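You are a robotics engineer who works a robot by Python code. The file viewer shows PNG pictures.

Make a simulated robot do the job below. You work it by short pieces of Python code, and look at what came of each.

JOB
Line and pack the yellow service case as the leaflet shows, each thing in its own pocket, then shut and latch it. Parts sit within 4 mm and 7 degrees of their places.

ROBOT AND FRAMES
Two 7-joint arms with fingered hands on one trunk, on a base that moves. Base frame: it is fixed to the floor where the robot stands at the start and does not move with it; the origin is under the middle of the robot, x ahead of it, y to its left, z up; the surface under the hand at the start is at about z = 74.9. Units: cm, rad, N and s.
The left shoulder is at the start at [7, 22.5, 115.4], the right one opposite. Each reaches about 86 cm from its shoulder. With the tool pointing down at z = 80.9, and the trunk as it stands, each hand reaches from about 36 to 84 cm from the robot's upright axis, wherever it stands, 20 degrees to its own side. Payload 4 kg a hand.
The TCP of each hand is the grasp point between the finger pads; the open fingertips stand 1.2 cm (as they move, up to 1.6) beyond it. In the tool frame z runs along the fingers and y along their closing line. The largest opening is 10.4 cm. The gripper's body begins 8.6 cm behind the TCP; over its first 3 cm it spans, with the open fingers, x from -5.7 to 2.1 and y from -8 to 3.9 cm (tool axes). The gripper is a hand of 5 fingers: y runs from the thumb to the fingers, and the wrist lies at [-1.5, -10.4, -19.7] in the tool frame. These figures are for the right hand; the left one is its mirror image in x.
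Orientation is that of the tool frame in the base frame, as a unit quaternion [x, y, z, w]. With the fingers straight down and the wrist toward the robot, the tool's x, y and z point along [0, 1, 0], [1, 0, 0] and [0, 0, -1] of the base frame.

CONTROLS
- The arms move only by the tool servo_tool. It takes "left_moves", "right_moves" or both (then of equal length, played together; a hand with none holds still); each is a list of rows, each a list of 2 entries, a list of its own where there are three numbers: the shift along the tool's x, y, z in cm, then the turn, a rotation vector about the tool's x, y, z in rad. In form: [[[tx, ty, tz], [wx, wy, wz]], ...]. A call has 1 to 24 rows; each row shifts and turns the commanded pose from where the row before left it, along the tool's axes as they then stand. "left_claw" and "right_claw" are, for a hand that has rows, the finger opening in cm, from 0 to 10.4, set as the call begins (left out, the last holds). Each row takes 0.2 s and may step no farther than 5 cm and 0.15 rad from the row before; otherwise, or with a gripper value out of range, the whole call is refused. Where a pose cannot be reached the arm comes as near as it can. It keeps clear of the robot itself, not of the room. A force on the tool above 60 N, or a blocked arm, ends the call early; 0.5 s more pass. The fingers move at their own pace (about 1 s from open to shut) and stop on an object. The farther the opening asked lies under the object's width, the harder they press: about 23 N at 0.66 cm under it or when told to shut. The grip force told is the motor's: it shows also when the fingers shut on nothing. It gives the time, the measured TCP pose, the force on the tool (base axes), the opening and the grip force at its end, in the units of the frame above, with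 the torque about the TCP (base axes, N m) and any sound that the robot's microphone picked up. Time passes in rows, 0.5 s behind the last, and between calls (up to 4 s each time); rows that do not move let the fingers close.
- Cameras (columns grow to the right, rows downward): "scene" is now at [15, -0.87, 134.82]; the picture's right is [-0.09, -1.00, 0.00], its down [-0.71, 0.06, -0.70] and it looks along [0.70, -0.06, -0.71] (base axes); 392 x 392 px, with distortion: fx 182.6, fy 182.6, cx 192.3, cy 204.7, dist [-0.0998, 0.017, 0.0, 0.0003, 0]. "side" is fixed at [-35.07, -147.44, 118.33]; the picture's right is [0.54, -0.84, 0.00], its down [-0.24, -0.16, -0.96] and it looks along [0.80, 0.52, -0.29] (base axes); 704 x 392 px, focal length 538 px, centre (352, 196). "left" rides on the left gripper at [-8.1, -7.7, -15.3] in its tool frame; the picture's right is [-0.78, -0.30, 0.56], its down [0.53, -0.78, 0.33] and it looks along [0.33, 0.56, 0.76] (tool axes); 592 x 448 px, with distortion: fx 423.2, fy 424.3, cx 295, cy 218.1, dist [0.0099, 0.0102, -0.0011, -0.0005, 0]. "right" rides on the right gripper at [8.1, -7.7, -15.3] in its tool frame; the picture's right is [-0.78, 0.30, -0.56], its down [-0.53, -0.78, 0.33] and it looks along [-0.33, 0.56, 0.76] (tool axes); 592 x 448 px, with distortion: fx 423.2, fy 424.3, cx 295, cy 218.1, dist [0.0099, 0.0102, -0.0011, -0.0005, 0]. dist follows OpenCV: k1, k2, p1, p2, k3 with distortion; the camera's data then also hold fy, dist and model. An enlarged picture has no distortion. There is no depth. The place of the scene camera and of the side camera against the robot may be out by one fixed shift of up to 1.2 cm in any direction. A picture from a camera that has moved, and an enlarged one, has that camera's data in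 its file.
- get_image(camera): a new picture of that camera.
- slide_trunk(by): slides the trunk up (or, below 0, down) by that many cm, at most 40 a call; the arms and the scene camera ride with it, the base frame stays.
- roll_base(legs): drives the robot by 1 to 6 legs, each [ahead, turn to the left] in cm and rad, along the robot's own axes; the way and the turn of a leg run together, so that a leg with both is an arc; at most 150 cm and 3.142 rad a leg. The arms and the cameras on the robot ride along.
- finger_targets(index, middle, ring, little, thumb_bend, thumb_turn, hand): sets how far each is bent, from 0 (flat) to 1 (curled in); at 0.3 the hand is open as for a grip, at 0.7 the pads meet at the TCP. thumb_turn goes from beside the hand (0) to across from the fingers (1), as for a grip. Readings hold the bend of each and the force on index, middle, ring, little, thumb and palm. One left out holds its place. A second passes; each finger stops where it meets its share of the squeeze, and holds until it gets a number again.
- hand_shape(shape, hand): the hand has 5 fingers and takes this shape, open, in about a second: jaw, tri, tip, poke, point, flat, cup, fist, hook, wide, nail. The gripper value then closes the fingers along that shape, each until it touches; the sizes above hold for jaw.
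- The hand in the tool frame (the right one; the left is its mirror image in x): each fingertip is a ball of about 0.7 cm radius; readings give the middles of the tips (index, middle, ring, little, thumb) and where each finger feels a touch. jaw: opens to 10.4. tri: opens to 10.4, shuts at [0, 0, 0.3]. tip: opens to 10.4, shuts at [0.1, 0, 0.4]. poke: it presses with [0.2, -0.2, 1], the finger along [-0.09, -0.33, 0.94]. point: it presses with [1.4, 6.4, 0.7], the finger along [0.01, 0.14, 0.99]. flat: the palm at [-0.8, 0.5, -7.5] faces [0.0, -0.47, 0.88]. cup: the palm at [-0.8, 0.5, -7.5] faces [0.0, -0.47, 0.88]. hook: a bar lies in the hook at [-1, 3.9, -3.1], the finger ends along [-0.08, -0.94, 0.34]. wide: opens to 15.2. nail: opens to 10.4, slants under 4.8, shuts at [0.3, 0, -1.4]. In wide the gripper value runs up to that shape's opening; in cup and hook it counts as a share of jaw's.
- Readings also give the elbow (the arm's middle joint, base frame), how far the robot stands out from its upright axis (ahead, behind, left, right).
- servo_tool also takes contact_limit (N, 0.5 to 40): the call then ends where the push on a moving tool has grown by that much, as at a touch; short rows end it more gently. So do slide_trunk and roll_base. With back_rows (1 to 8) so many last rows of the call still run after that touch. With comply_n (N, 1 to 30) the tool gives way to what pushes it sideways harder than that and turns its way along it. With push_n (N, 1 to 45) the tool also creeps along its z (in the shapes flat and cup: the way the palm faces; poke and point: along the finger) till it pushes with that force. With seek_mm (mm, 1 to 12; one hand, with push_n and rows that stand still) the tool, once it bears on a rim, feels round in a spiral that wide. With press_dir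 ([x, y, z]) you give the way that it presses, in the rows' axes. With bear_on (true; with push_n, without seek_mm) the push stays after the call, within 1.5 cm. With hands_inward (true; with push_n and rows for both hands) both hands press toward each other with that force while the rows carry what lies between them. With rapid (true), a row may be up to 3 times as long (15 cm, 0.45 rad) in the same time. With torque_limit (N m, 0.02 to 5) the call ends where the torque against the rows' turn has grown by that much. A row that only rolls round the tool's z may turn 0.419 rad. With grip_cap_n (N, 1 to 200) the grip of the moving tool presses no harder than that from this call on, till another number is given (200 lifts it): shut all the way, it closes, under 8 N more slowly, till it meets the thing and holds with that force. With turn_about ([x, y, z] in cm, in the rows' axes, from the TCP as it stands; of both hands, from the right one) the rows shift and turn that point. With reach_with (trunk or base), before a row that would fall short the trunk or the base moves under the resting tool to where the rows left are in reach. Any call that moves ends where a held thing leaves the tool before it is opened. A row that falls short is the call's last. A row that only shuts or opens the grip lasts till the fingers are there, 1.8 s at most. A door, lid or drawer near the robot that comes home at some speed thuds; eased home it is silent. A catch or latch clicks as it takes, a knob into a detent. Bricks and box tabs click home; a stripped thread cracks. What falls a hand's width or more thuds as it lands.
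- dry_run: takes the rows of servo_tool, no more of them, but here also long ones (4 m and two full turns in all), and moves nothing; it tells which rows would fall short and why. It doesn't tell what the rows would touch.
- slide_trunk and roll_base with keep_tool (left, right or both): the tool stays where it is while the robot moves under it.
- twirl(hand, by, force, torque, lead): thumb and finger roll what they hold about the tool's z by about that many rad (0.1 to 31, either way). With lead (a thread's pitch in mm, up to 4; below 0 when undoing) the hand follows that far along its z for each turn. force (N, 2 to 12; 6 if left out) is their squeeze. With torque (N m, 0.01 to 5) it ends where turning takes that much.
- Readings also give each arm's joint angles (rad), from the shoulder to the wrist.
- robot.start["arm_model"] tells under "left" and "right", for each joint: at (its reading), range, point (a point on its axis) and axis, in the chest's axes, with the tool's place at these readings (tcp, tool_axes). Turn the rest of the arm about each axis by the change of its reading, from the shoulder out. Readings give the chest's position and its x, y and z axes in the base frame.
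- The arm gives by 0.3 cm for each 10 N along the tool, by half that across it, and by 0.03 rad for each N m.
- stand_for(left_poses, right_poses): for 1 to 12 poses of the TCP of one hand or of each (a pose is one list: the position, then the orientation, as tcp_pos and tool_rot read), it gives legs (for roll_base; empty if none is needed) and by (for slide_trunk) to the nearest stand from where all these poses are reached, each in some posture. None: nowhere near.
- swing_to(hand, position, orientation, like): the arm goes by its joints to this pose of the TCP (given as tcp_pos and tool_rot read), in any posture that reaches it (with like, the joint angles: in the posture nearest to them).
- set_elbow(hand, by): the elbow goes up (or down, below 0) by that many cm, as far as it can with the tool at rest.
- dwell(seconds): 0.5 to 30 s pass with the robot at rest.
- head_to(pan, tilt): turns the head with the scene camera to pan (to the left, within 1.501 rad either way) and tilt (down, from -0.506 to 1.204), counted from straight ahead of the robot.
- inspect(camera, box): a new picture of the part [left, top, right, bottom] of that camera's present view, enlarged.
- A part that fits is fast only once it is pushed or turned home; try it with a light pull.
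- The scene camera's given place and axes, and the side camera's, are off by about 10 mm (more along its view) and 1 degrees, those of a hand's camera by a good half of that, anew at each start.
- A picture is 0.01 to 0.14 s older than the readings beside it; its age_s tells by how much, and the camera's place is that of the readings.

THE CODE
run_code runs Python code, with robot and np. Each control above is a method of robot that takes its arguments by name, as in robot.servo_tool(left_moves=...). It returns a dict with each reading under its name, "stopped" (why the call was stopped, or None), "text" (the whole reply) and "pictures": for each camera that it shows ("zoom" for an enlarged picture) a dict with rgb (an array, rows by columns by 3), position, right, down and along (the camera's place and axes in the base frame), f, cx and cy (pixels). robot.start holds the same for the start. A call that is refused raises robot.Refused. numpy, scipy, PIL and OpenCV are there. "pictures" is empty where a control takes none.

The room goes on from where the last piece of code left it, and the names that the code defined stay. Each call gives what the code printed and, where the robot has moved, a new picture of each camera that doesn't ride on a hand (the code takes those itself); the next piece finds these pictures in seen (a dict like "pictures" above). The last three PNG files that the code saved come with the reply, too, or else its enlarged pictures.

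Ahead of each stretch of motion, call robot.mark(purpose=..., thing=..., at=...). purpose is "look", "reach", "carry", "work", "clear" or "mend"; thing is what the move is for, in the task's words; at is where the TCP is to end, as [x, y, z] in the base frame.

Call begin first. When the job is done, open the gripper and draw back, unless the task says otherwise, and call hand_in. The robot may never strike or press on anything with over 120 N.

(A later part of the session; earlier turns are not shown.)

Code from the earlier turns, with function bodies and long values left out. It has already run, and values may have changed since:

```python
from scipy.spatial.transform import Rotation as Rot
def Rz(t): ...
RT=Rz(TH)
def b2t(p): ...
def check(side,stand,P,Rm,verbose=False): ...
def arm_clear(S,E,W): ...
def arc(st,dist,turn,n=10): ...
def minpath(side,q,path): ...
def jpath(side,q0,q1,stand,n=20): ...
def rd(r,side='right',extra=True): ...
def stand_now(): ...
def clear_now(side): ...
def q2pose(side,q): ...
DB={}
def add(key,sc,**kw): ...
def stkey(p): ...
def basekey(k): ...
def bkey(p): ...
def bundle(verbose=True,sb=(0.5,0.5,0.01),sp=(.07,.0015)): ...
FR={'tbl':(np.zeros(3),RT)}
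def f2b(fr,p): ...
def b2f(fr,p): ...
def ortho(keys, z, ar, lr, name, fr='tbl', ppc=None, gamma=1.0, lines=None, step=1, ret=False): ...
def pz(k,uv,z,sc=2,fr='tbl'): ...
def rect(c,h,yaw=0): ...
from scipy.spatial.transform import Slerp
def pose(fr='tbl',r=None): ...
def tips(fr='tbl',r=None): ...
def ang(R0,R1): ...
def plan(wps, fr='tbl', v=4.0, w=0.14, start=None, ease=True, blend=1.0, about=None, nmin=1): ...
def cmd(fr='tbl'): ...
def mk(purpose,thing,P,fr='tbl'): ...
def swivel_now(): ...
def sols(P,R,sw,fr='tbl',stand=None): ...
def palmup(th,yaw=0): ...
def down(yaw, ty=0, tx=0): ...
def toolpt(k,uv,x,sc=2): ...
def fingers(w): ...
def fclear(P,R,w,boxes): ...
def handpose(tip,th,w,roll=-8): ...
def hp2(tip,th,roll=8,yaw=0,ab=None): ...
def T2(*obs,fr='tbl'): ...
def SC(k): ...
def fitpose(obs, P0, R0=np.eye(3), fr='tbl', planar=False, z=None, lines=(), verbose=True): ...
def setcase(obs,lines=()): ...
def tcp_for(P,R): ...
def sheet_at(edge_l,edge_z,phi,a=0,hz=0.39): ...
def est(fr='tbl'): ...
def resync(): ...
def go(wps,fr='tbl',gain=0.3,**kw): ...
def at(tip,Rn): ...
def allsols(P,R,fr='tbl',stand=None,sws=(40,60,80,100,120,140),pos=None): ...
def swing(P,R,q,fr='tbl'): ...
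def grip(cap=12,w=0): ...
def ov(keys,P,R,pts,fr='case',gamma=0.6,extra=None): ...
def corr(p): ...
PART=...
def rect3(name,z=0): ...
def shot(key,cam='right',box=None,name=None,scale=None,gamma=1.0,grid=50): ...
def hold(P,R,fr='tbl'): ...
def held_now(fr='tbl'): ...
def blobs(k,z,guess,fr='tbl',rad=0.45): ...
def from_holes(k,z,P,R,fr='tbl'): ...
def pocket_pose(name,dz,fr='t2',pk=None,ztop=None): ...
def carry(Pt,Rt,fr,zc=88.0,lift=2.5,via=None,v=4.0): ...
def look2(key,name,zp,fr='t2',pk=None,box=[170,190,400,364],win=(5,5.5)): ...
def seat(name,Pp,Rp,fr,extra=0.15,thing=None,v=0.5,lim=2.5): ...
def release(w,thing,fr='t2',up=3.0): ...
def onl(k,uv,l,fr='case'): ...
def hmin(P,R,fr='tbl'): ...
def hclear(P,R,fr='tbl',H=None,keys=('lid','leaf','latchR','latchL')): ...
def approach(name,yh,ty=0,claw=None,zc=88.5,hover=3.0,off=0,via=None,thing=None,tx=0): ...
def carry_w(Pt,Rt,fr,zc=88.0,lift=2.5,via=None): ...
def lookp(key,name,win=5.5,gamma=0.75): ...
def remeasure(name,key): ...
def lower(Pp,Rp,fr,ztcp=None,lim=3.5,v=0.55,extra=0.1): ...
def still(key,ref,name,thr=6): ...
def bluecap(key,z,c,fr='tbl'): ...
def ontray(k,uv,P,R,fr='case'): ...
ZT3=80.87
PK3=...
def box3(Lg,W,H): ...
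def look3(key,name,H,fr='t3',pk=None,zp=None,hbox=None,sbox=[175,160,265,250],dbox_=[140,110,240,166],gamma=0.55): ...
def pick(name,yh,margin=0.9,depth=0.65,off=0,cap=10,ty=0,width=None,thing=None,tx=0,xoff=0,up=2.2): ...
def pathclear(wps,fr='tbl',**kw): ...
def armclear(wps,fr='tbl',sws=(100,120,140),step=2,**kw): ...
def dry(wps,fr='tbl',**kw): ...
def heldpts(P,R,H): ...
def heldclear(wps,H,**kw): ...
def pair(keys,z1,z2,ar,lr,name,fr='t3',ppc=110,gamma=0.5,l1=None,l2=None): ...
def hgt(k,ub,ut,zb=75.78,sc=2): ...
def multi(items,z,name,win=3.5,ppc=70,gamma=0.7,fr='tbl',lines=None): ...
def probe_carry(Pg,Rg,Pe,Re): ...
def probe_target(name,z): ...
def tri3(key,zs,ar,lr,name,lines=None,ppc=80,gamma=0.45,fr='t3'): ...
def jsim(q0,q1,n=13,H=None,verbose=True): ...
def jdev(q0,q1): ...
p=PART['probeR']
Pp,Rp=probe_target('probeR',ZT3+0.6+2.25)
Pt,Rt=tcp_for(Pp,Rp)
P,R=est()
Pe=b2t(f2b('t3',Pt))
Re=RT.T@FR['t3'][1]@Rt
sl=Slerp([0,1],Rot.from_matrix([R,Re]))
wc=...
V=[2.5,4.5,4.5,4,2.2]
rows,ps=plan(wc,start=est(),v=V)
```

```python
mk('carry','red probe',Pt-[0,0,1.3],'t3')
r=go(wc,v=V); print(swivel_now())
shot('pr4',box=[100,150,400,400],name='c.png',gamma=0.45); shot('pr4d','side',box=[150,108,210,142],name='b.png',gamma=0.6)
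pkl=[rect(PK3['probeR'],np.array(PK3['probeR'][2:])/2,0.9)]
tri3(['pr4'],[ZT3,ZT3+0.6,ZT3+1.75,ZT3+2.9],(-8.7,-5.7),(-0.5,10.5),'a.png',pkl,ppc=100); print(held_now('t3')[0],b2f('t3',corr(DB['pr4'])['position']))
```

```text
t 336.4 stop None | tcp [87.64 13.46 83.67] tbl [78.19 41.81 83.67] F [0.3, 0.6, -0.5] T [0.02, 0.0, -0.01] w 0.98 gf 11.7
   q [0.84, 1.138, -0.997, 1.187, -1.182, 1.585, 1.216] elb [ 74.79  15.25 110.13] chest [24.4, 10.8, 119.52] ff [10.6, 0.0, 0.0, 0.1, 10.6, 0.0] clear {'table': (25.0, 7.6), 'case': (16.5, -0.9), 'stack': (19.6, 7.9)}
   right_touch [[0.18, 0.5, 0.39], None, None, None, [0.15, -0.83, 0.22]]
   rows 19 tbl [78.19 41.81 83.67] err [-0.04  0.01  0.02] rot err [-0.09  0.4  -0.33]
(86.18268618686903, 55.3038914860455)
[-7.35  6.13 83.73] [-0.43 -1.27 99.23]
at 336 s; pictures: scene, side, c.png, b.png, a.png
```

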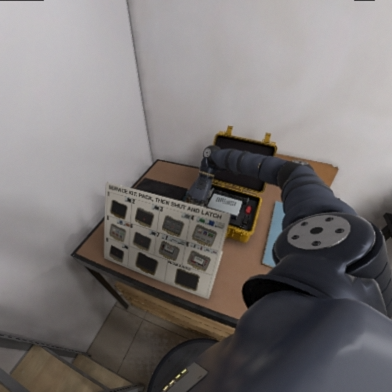

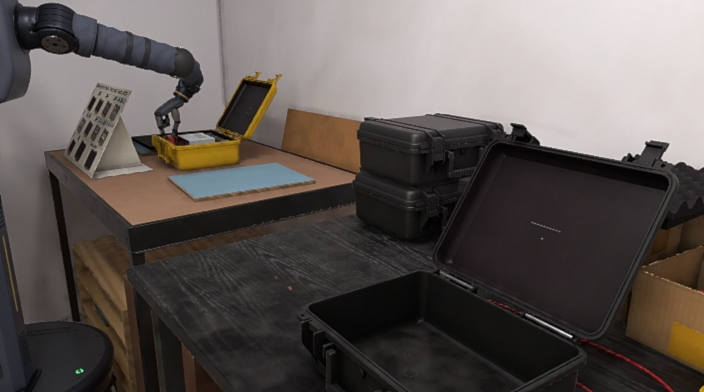

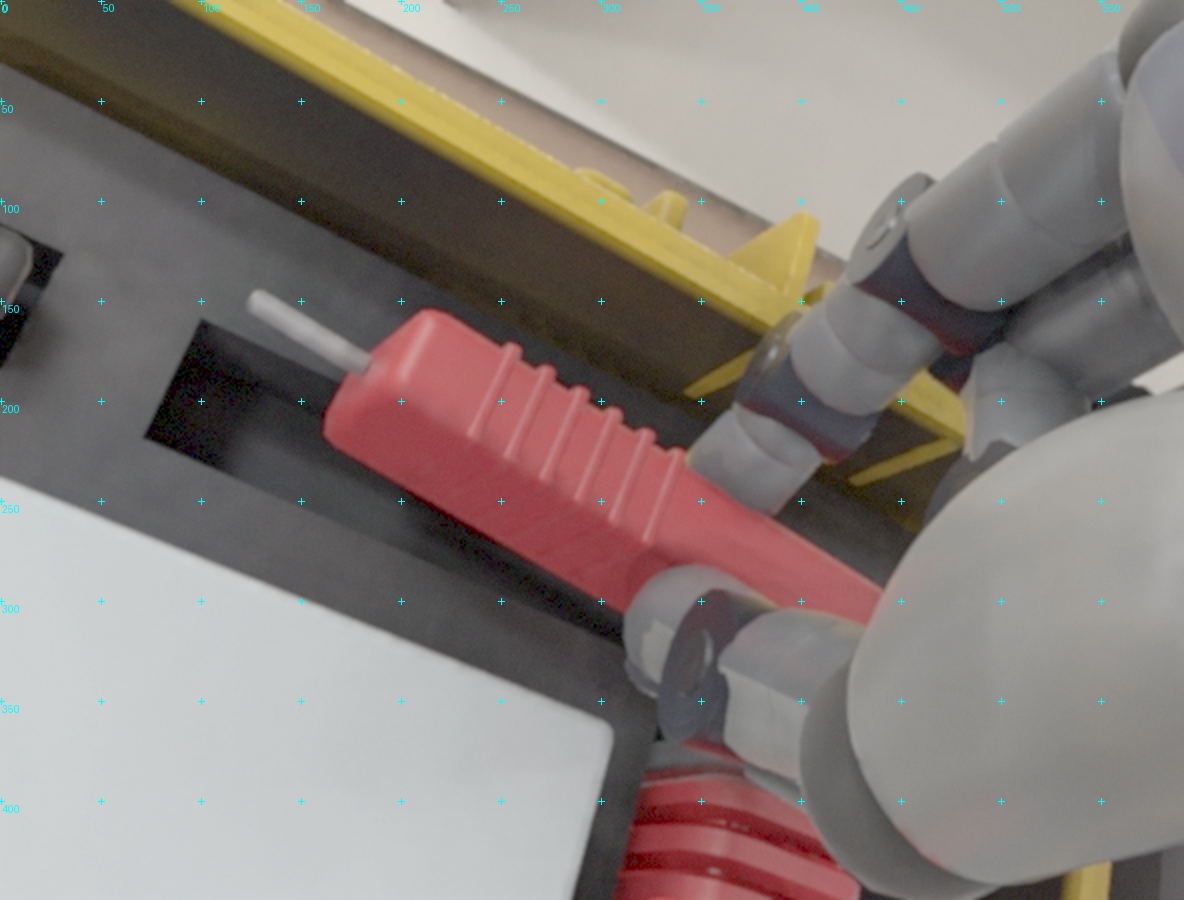

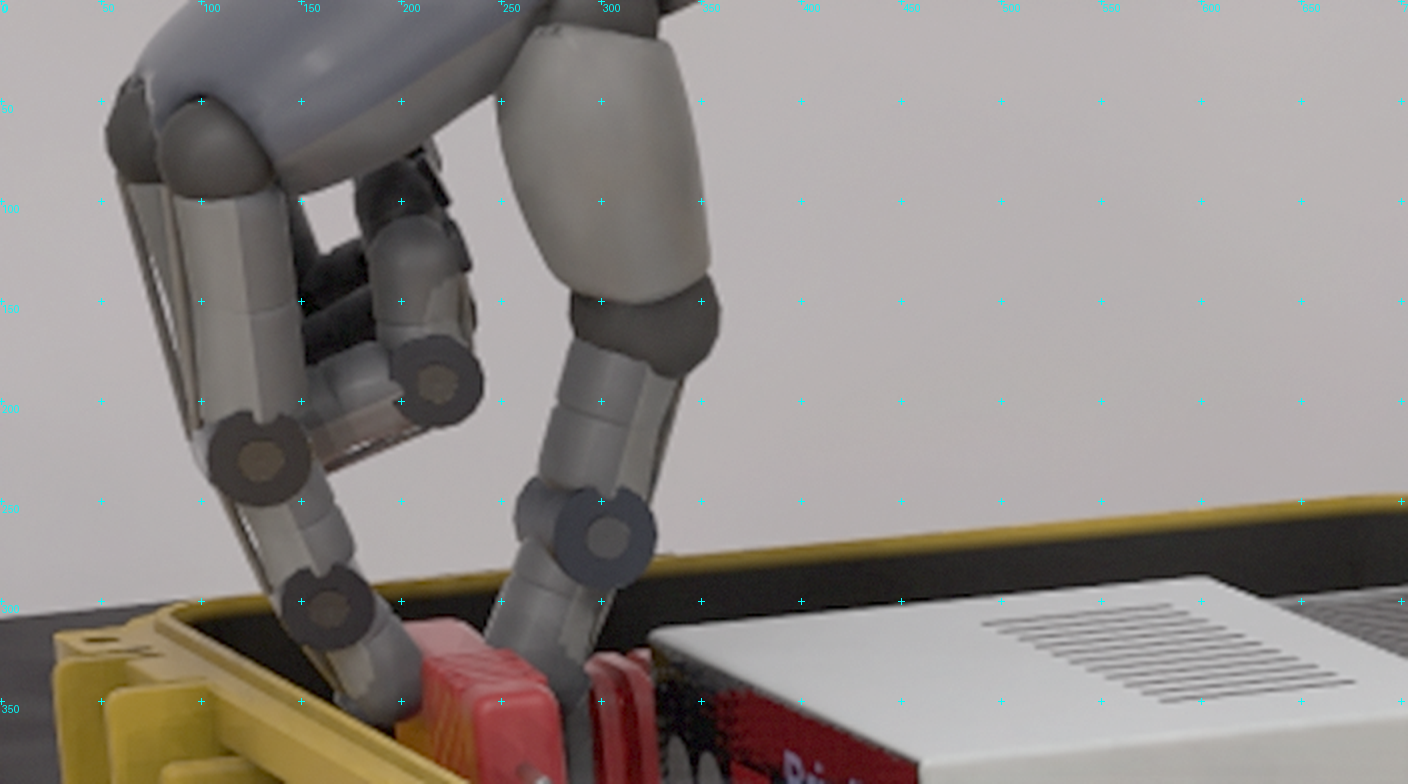

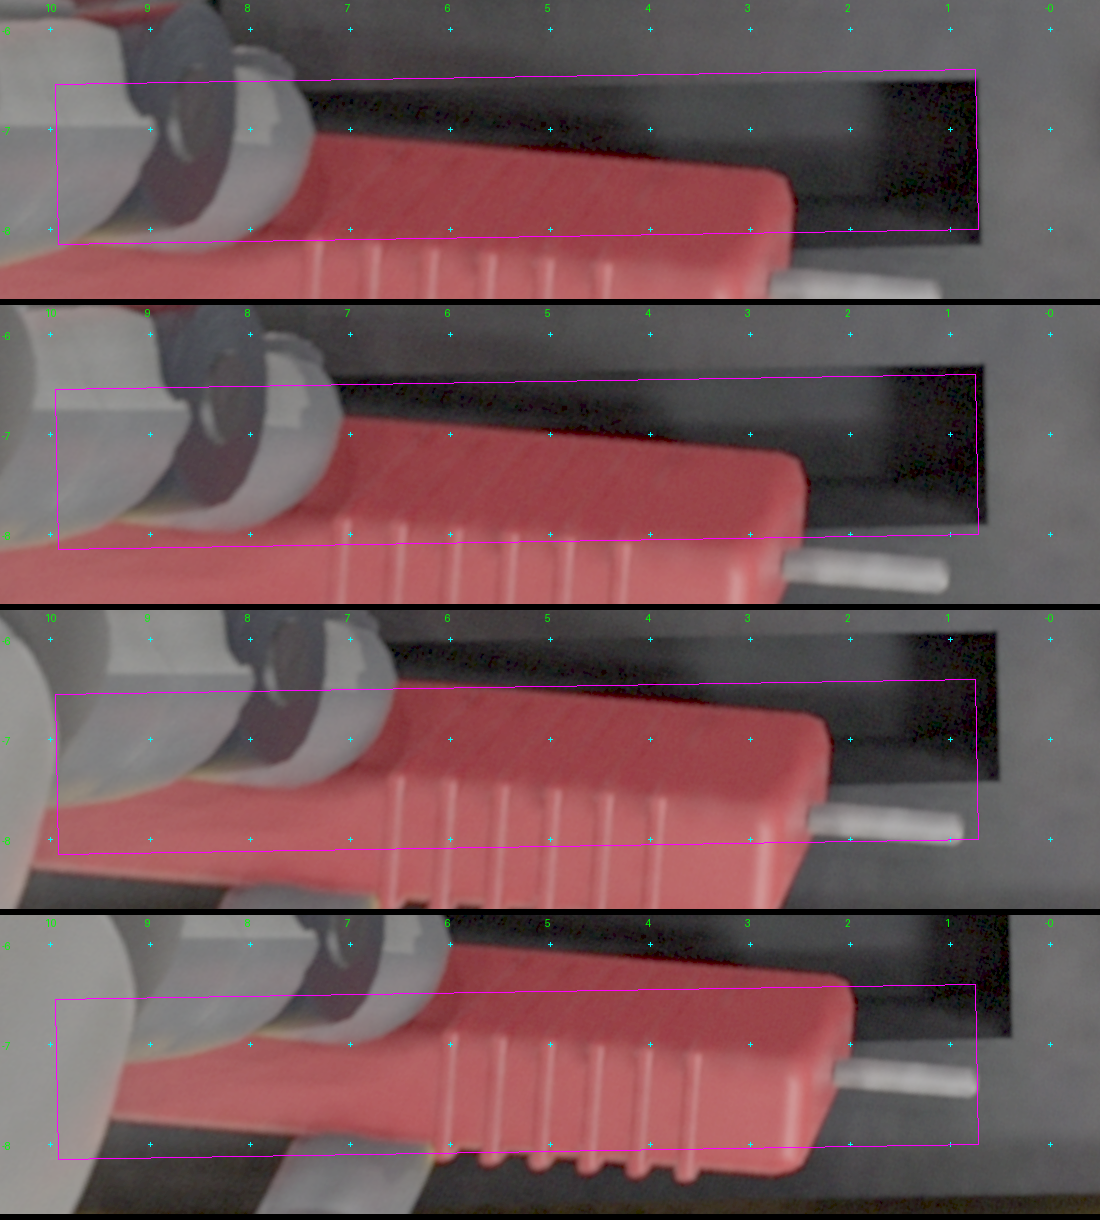

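```python
P,R=est('t3'); R2=Rz(np.radians(5.6))@R; P2=P+[-0.03,0.03,0]; P2[2]=83.25
r=go([(P2,R2)],fr='t3',v=0.4,w=0.05,contact_limit=2.0,nmin=3)
shot('pr5',box=[100,150,400,400],name='c.png',gamma=0.45); shot('pr5d','side',box=[150,108,210,142],name='b.png',gamma=0.6)
tri3(['pr5'],[ZT3,ZT3+0.2,ZT3+1.35,ZT3+2.5],(-8.7,-5.7),(-0.5,10.5),'a.png',pkl,ppc=100)
```

```text
t 337.3 stop None | tcp [87.72 13.35 83.22] tbl [78.31 41.73 83.22] F [0.3, -0.4, 0.5] T [-0.01, -0.02, -0.03] w 0.98 gf 12.0
   q [0.864, 1.103, -1.009, 1.147, -1.215, 1.642, 1.136] elb [ 74.4   16.27 109.27] chest [24.39, 10.81, 119.52] ff [10.5, 0.0, 0.0, 0.1, 10.5, 0.0] clear {'table': (24.7, 7.3), 'case': (16.2, -1.2), 'stack': (18.8, 7.9)}
   right_touch [[0.21, 0.41, 0.35], None, None, None, [0.19, -0.85, 0.16]]
   rows 3 t3 [-7.47  7.38 83.22] err [ 0.12 -0.1  -0.03] rot err [ 0.17  0.25 -0.27]
at 337 s; pictures: scene, side, c.png, b.png, a.png
```

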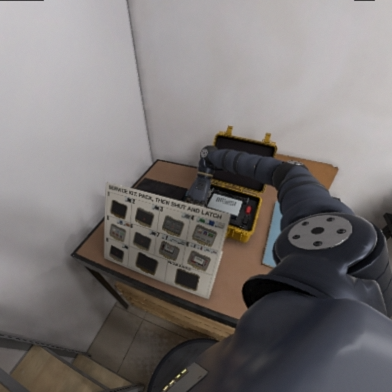

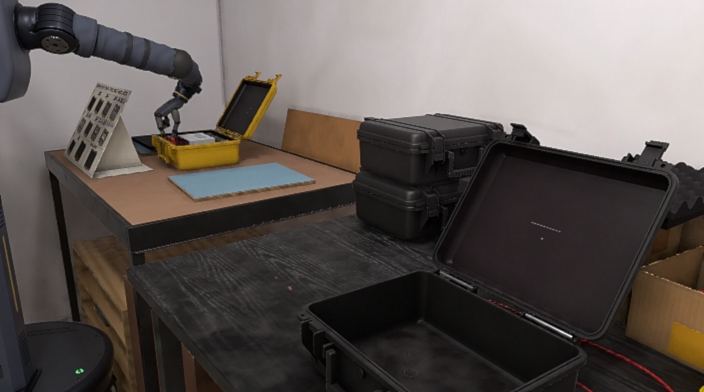

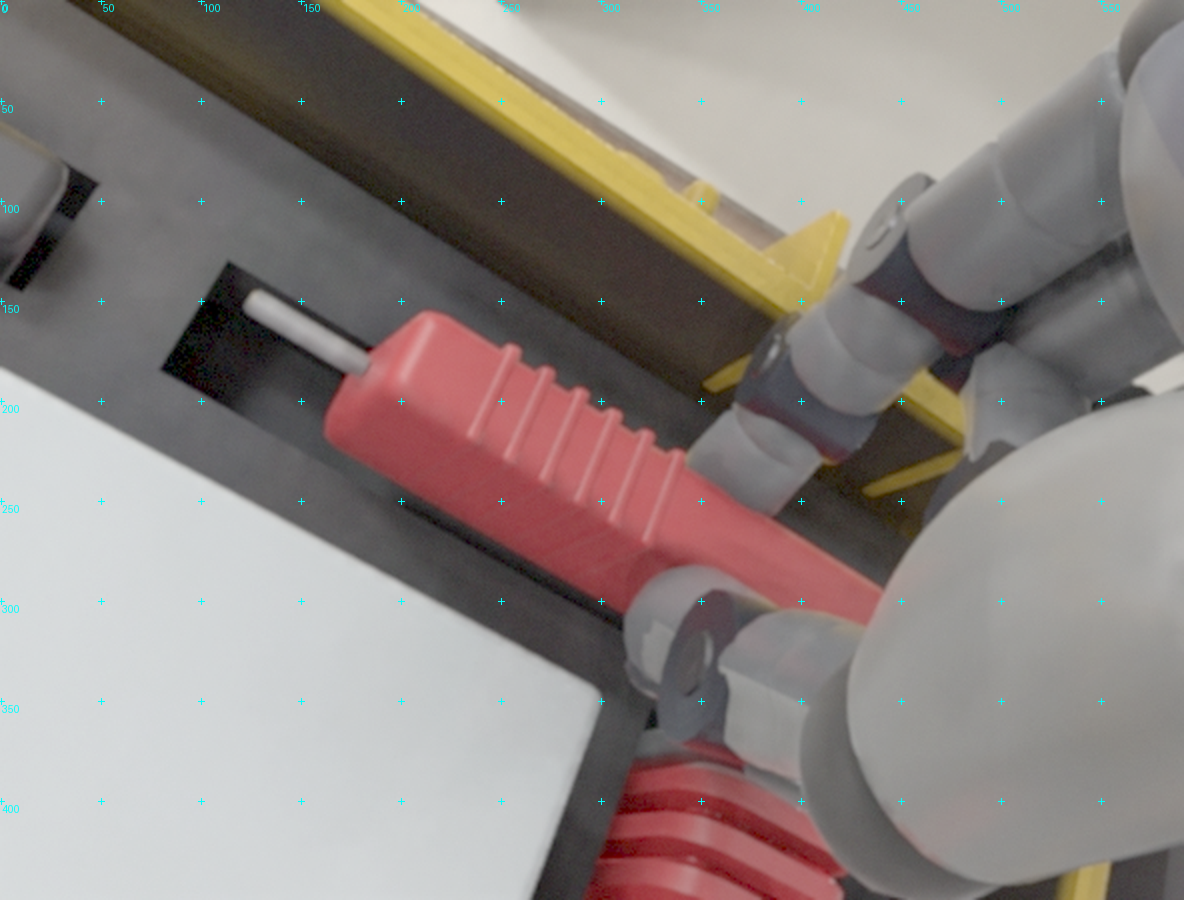

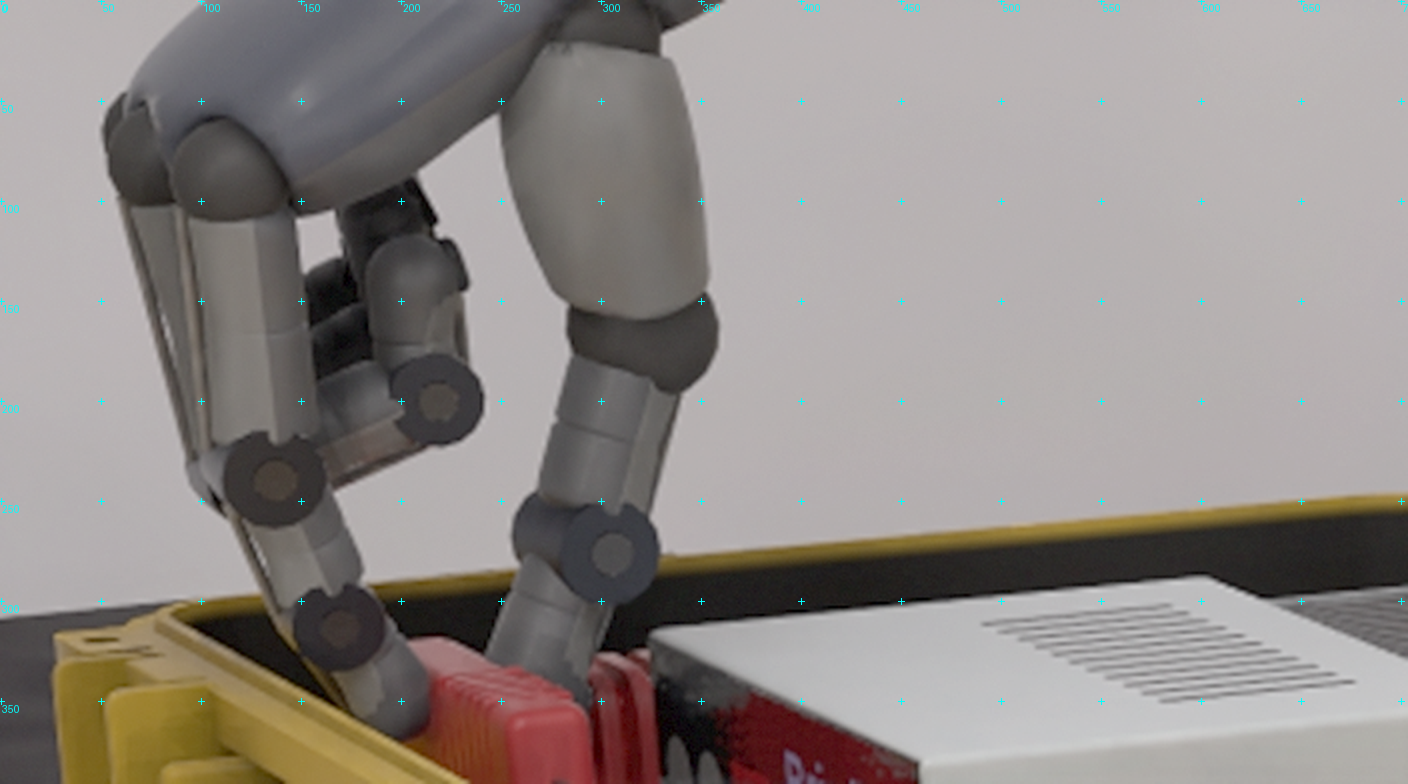

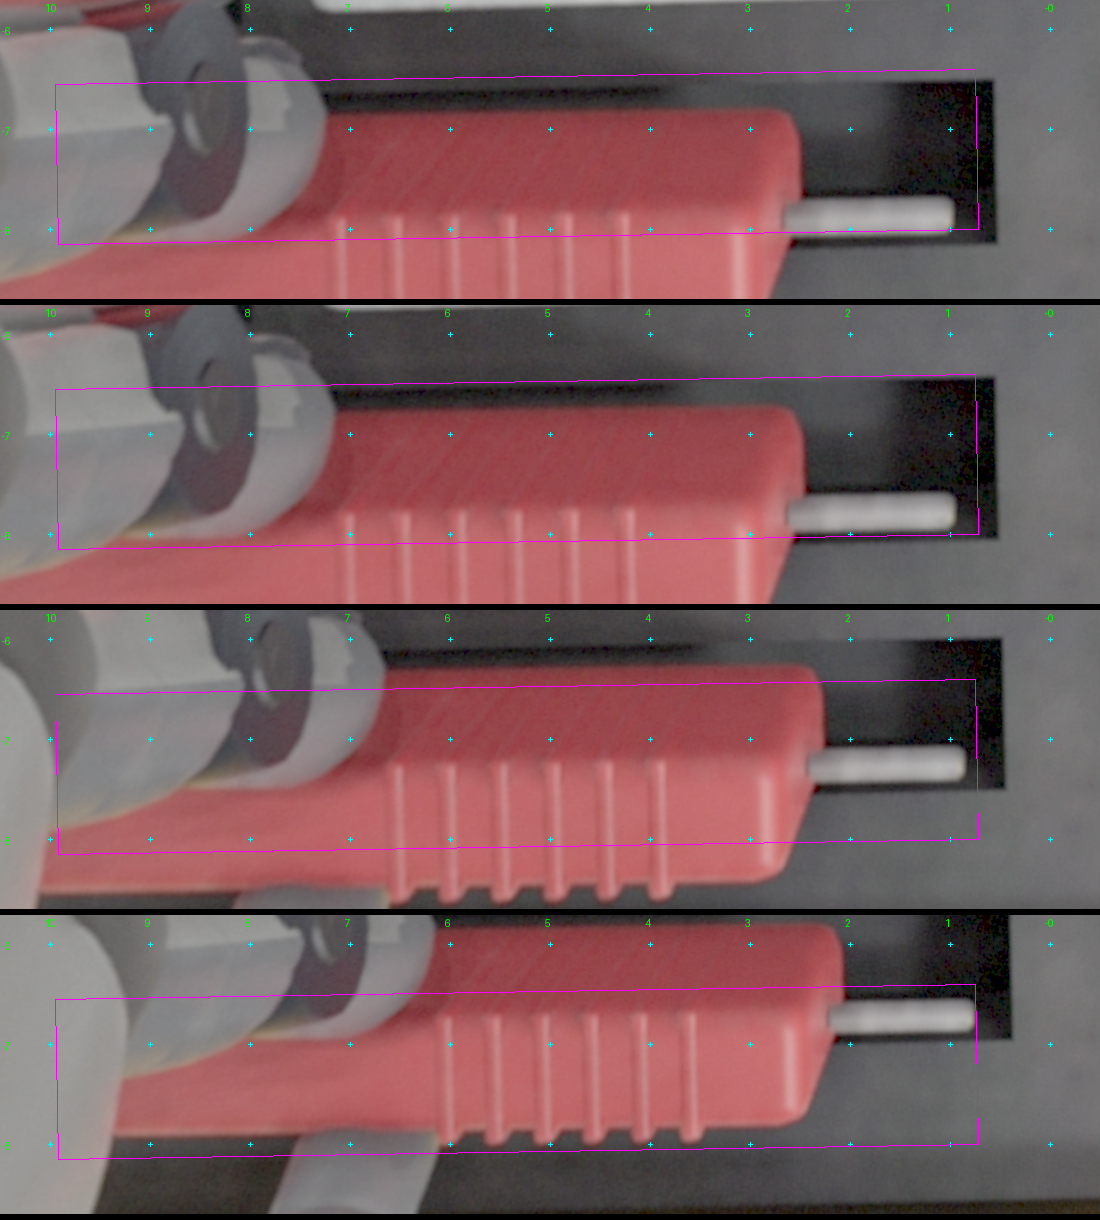

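```python
P,R=est('t3'); R2=Rz(np.radians(0.3))@R
r=go([([P[0]-0.05,P[1]-0.03,82.35],R2)],fr='t3',v=0.4,contact_limit=2.0)
shot('pr6',box=[100,150,400,400],name='a.png',gamma=0.45); shot('pr6d','side',box=[150,108,210,142],name='b.png',gamma=0.6)
```

```text
t 338.4 stop stopped in row 3 (right hand): the force on the tool changed by as much as was asked; the commanded pose now lies on the row's line, as far along as the tool got | tcp [87.84 13.44 83.05] tbl [78.39 41.85 83.05] F [-0.5, -0.6, 0.9] T [0.0, -0.01, -0.04] w 0.99 gf 11.7
   q [0.864, 1.098, -1.011, 1.143, -1.218, 1.644, 1.129] elb [ 74.28  16.19 109.87] chest [24.36, 10.79, 119.52] ff [10.7, 0.0, 0.1, 0.0, 10.9, 0.1] clear {'table': (24.5, 7.1), 'case': (16.0, -1.4), 'stack': (18.6, 7.8)}
   right_touch [[0.2, 0.52, 0.4], None, None, None, [0.26, -0.75, 0.16]]
   rows 4 t3 [-7.39  7.51 83.05] err [0.21 0.09 0.7 ] rot err [ 0.06  0.08 -0.17]
at 338 s; pictures: scene, side, a.png, b.png
```

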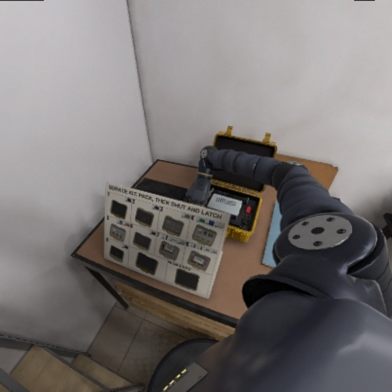

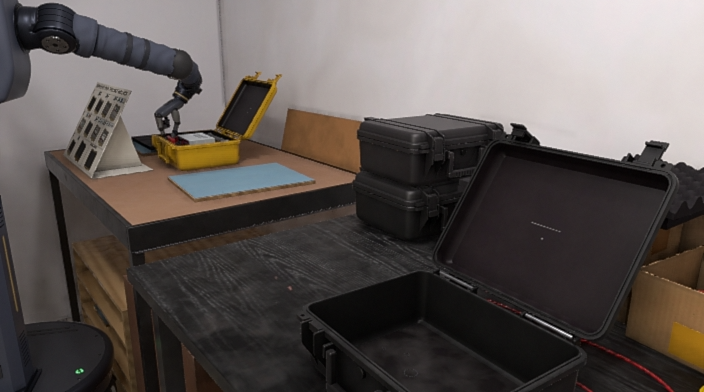

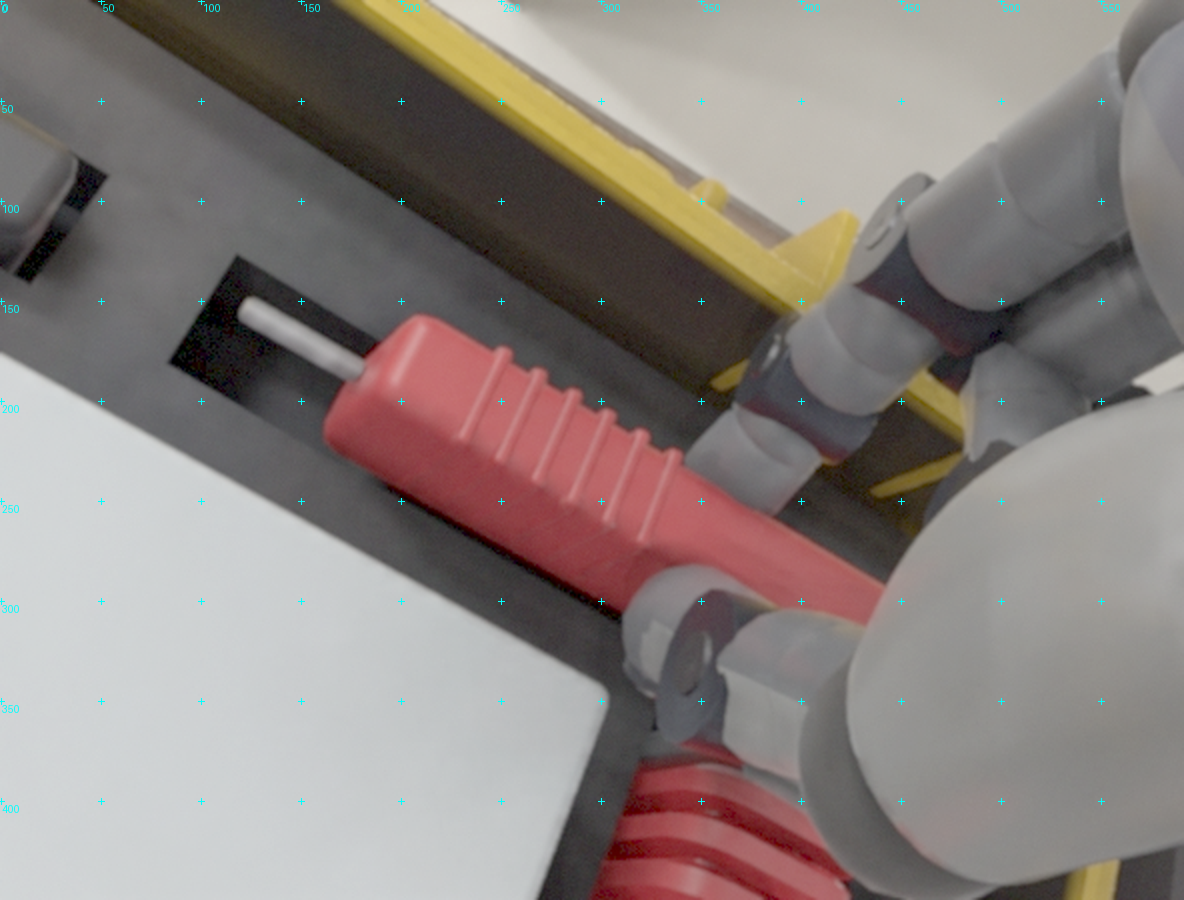

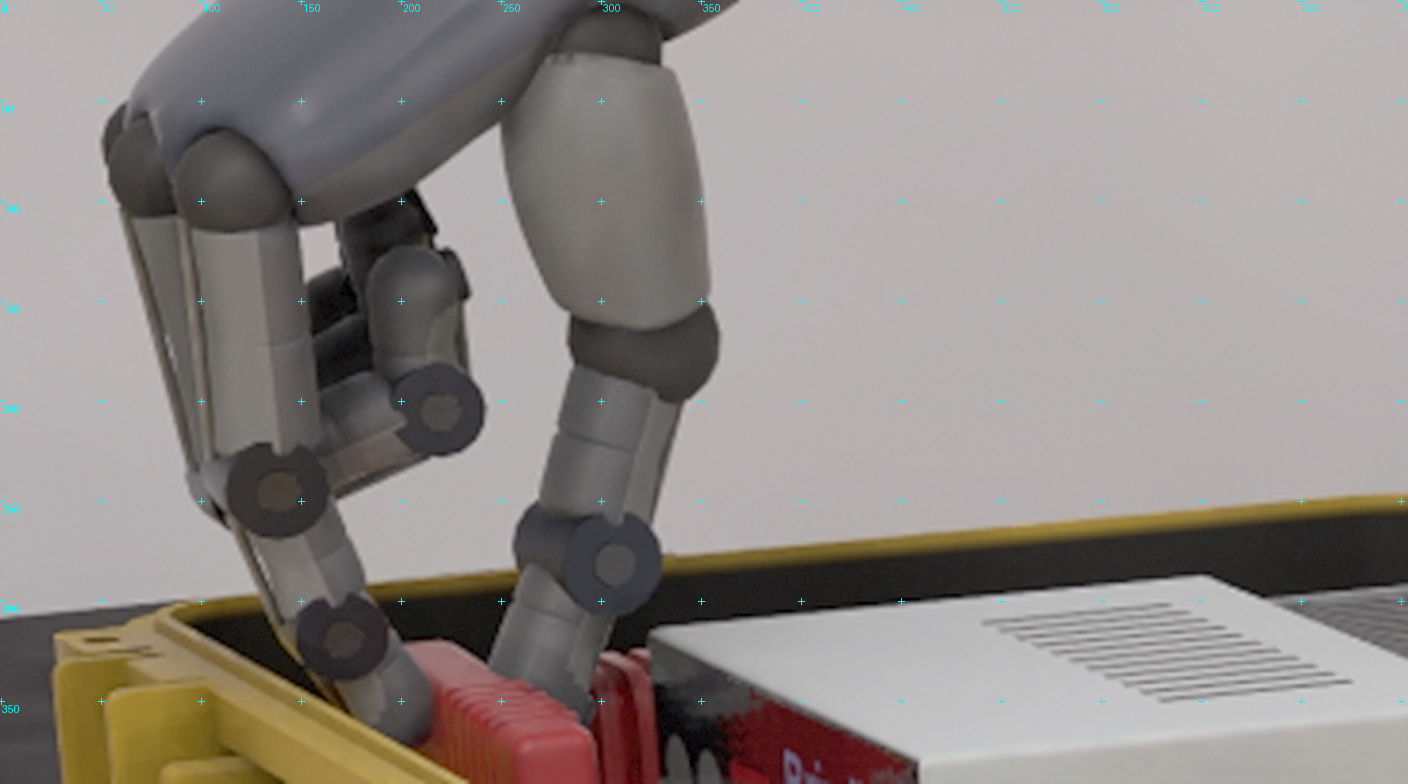

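```python
tri3(['pr6'],[ZT3,ZT3+0.9,ZT3+2.2],(-8.7,-5.7),(-0.5,10.5),'a.png',pkl,ppc=100)
tri3(['uk8'],[ZT3],(-9,-5.5),(-0.5,10.7),'b.png',pkl,ppc=100)
shot('pr6e','side',box=[155,128,190,148],name='c.png',gamma=0.5)
```

```text
at 338 s; pictures: a.png, b.png, c.png
```

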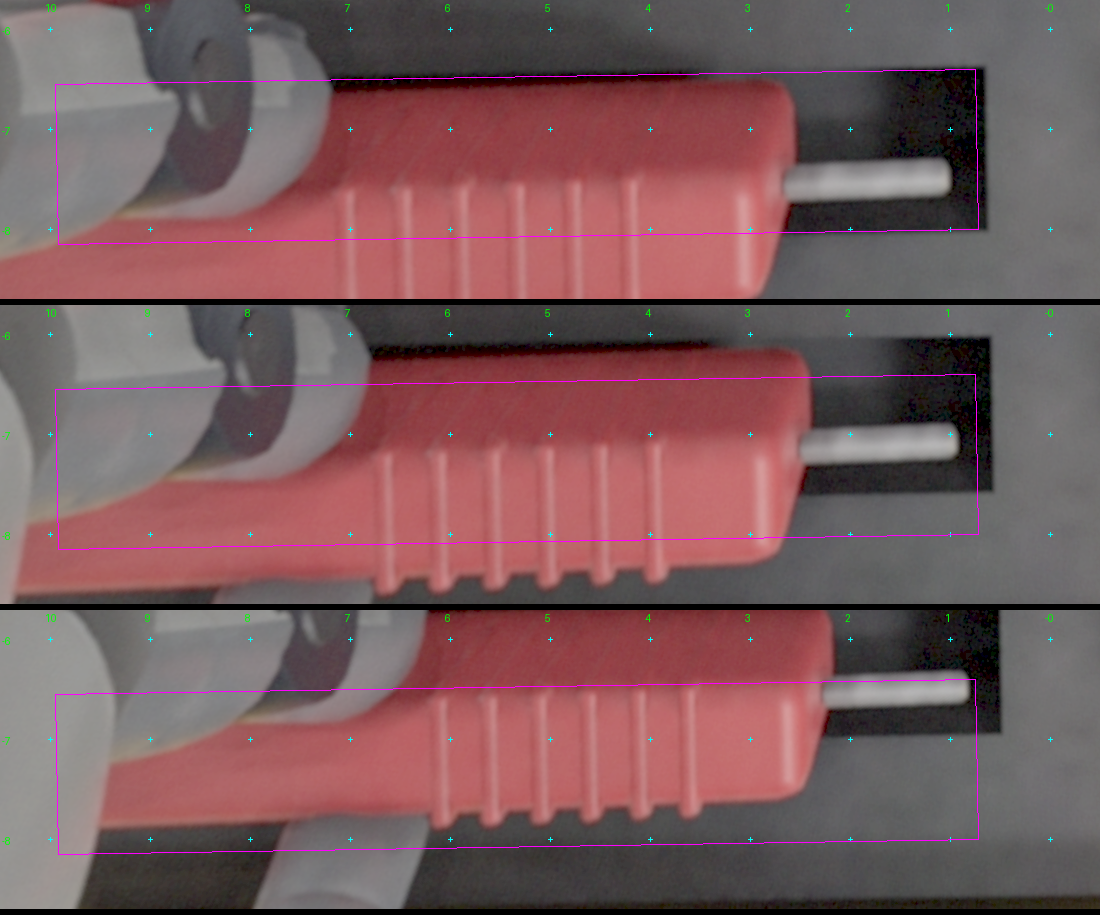

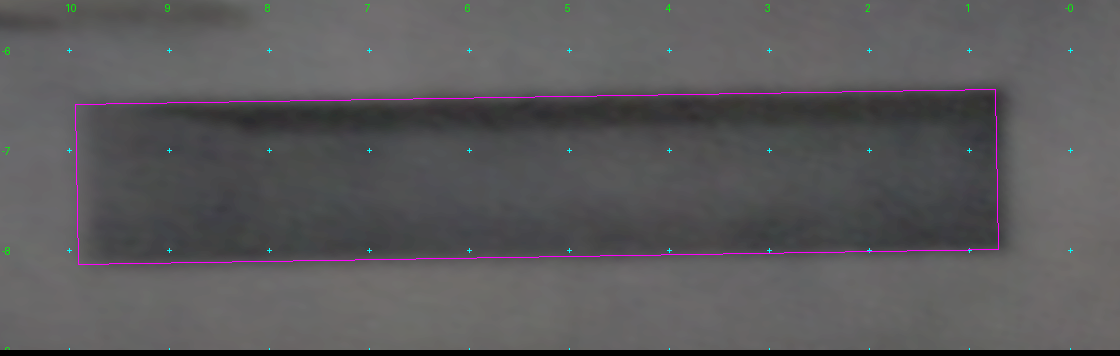

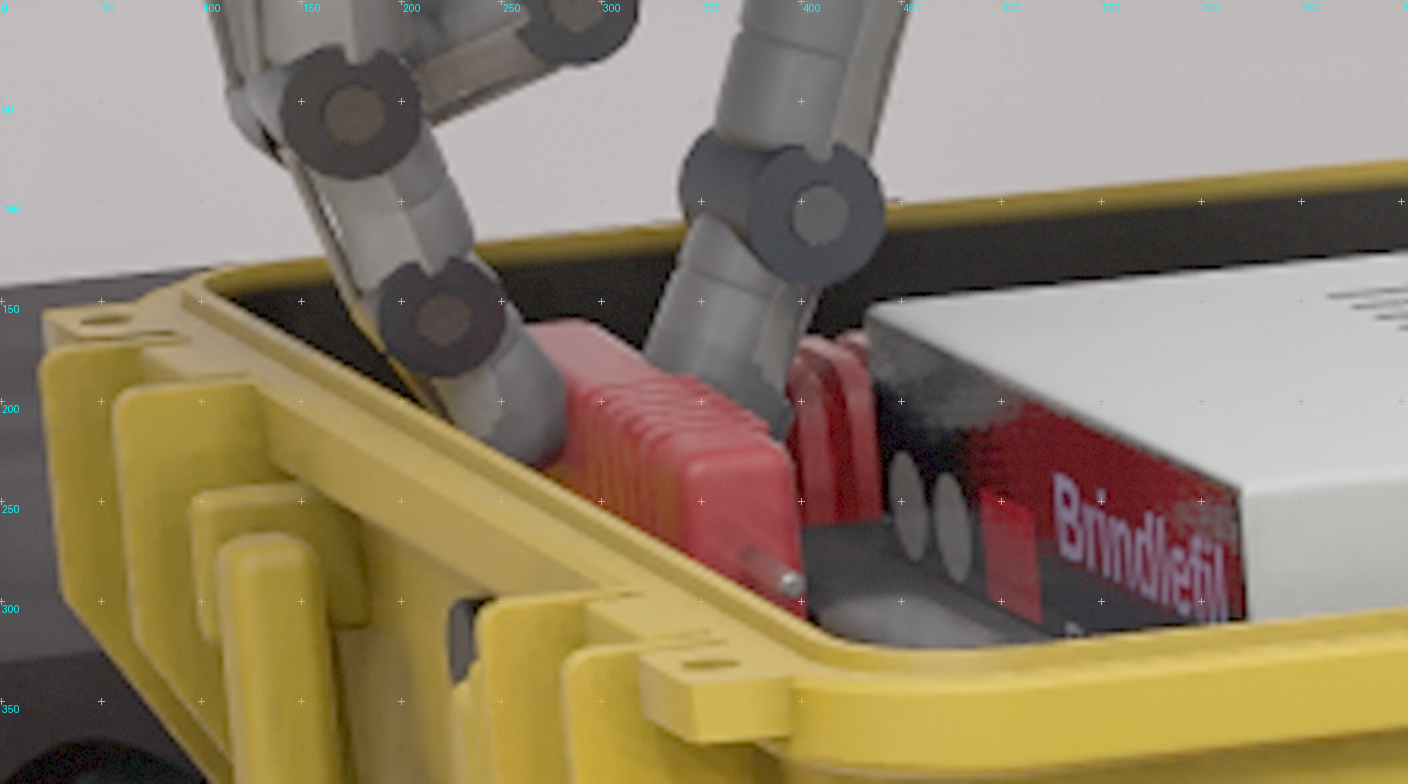

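```python
P,R=est('t3'); print(P); R2=Rz(np.radians(0.5))@R
mk('carry','red probe',[P[0]-0.16,P[1]-0.13,82.35],'t3')
r=go([([P[0]-0.16,P[1]-0.13,P[2]+0.03],R2),([P[0]-0.16,P[1]-0.13,82.4],R2)],fr='t3',v=[0.2,0.35],contact_limit=2.0,blend=0.2)
shot('pr7',box=[100,150,400,400],name='a.png',gamma=0.45); shot('pr7d','side',box=[155,128,190,148],name='b.png',gamma=0.5)
```

```text
[-7.39  7.51 83.05]
t 339.8 stop stopped in row 4 (right hand): the force on the tool changed by as much as was asked; the commanded pose now lies on the row's line, as far along as the tool got | tcp [87.47 13.56 83.02] tbl [78.   41.84 83.02] F [0.1, -0.5, 0.1] T [-0.04, -0.02, -0.01] w 0.99 gf 11.7
   q [0.859, 1.1, -1.012, 1.154, -1.218, 1.639, 1.126] elb [ 74.48  16.13 109.27] chest [24.39, 10.82, 119.52] ff [10.6, 0.0, 0.0, 0.1, 10.6, 0.0] clear {'table': (24.4, 7.0), 'case': (15.9, -1.5), 'stack': (18.5, 7.7)}
   right_touch [[0.21, 0.52, 0.38], None, None, None, [0.11, -0.81, 0.17]]
   rows 4 t3 [-7.78  7.48 83.02] err [-0.23  0.1   0.62] rot err [-0.1   0.06  0.01]
at 340 s; pictures: scene, side, a.png, b.png
```

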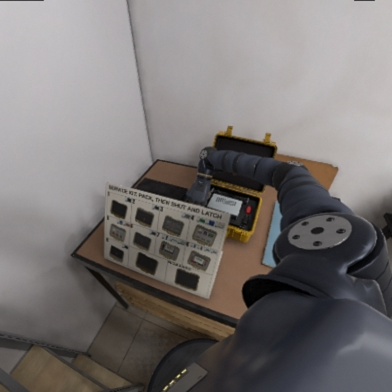

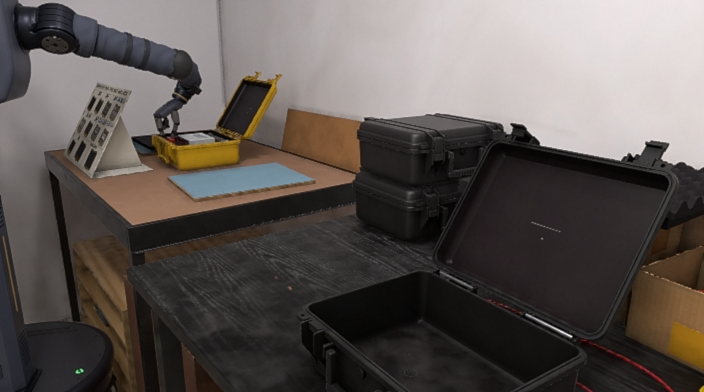

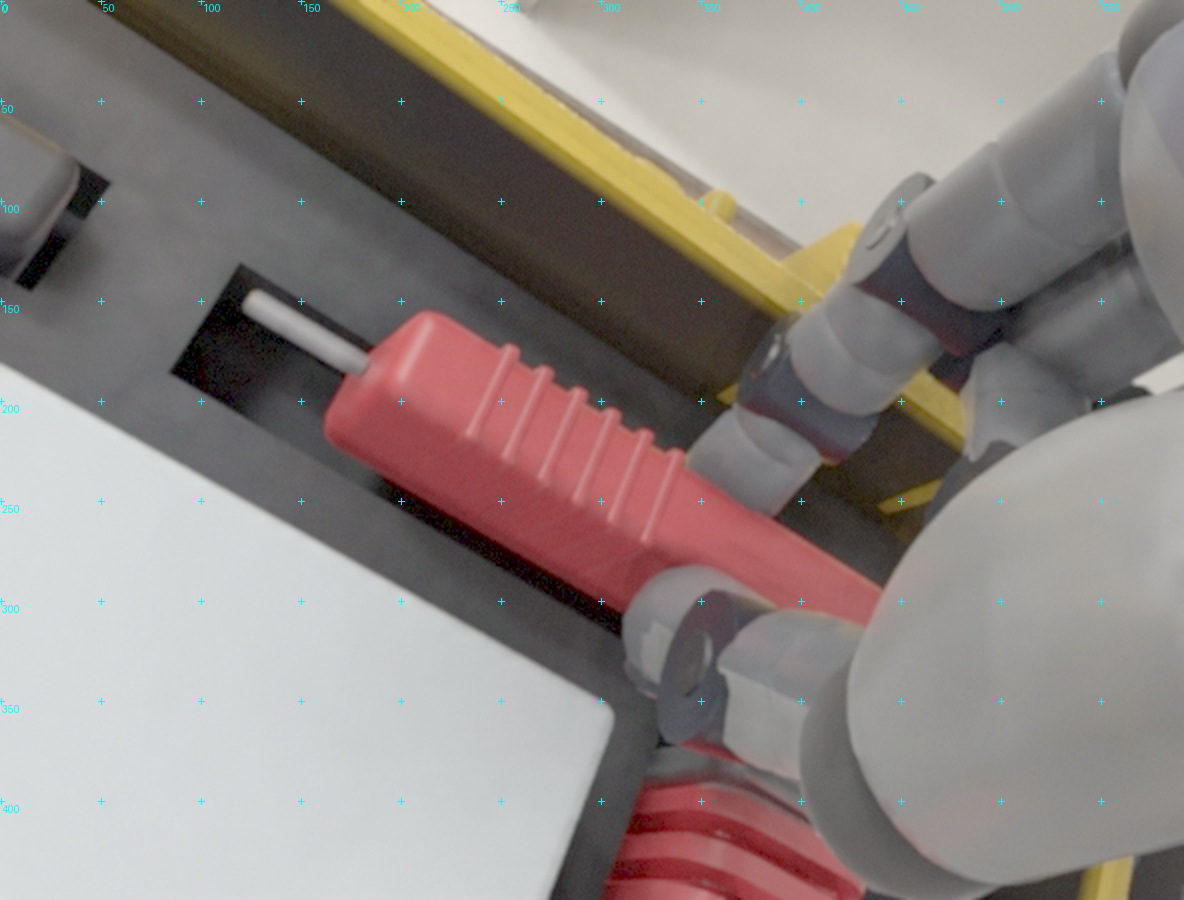

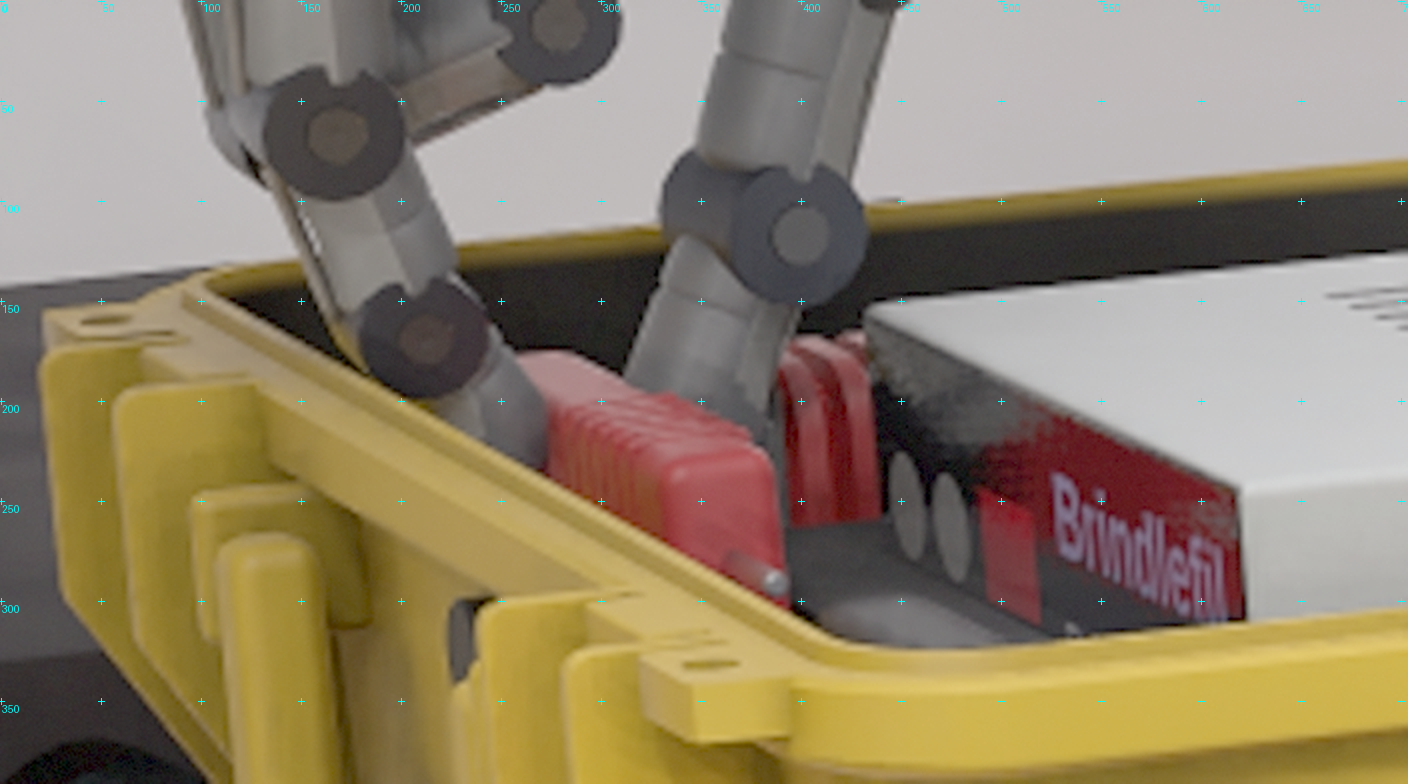

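```python
tri3(['pr7'],[ZT3,ZT3-0.3,ZT3+0.8,ZT3+2.0],(-8.7,-5.7),(-0.5,10.5),'a.png',pkl,ppc=100)
shot('pr7b',box=[230,280,350,370],name='b.png',gamma=0.4)
```

```text
at 340 s; pictures: a.png, b.png
```

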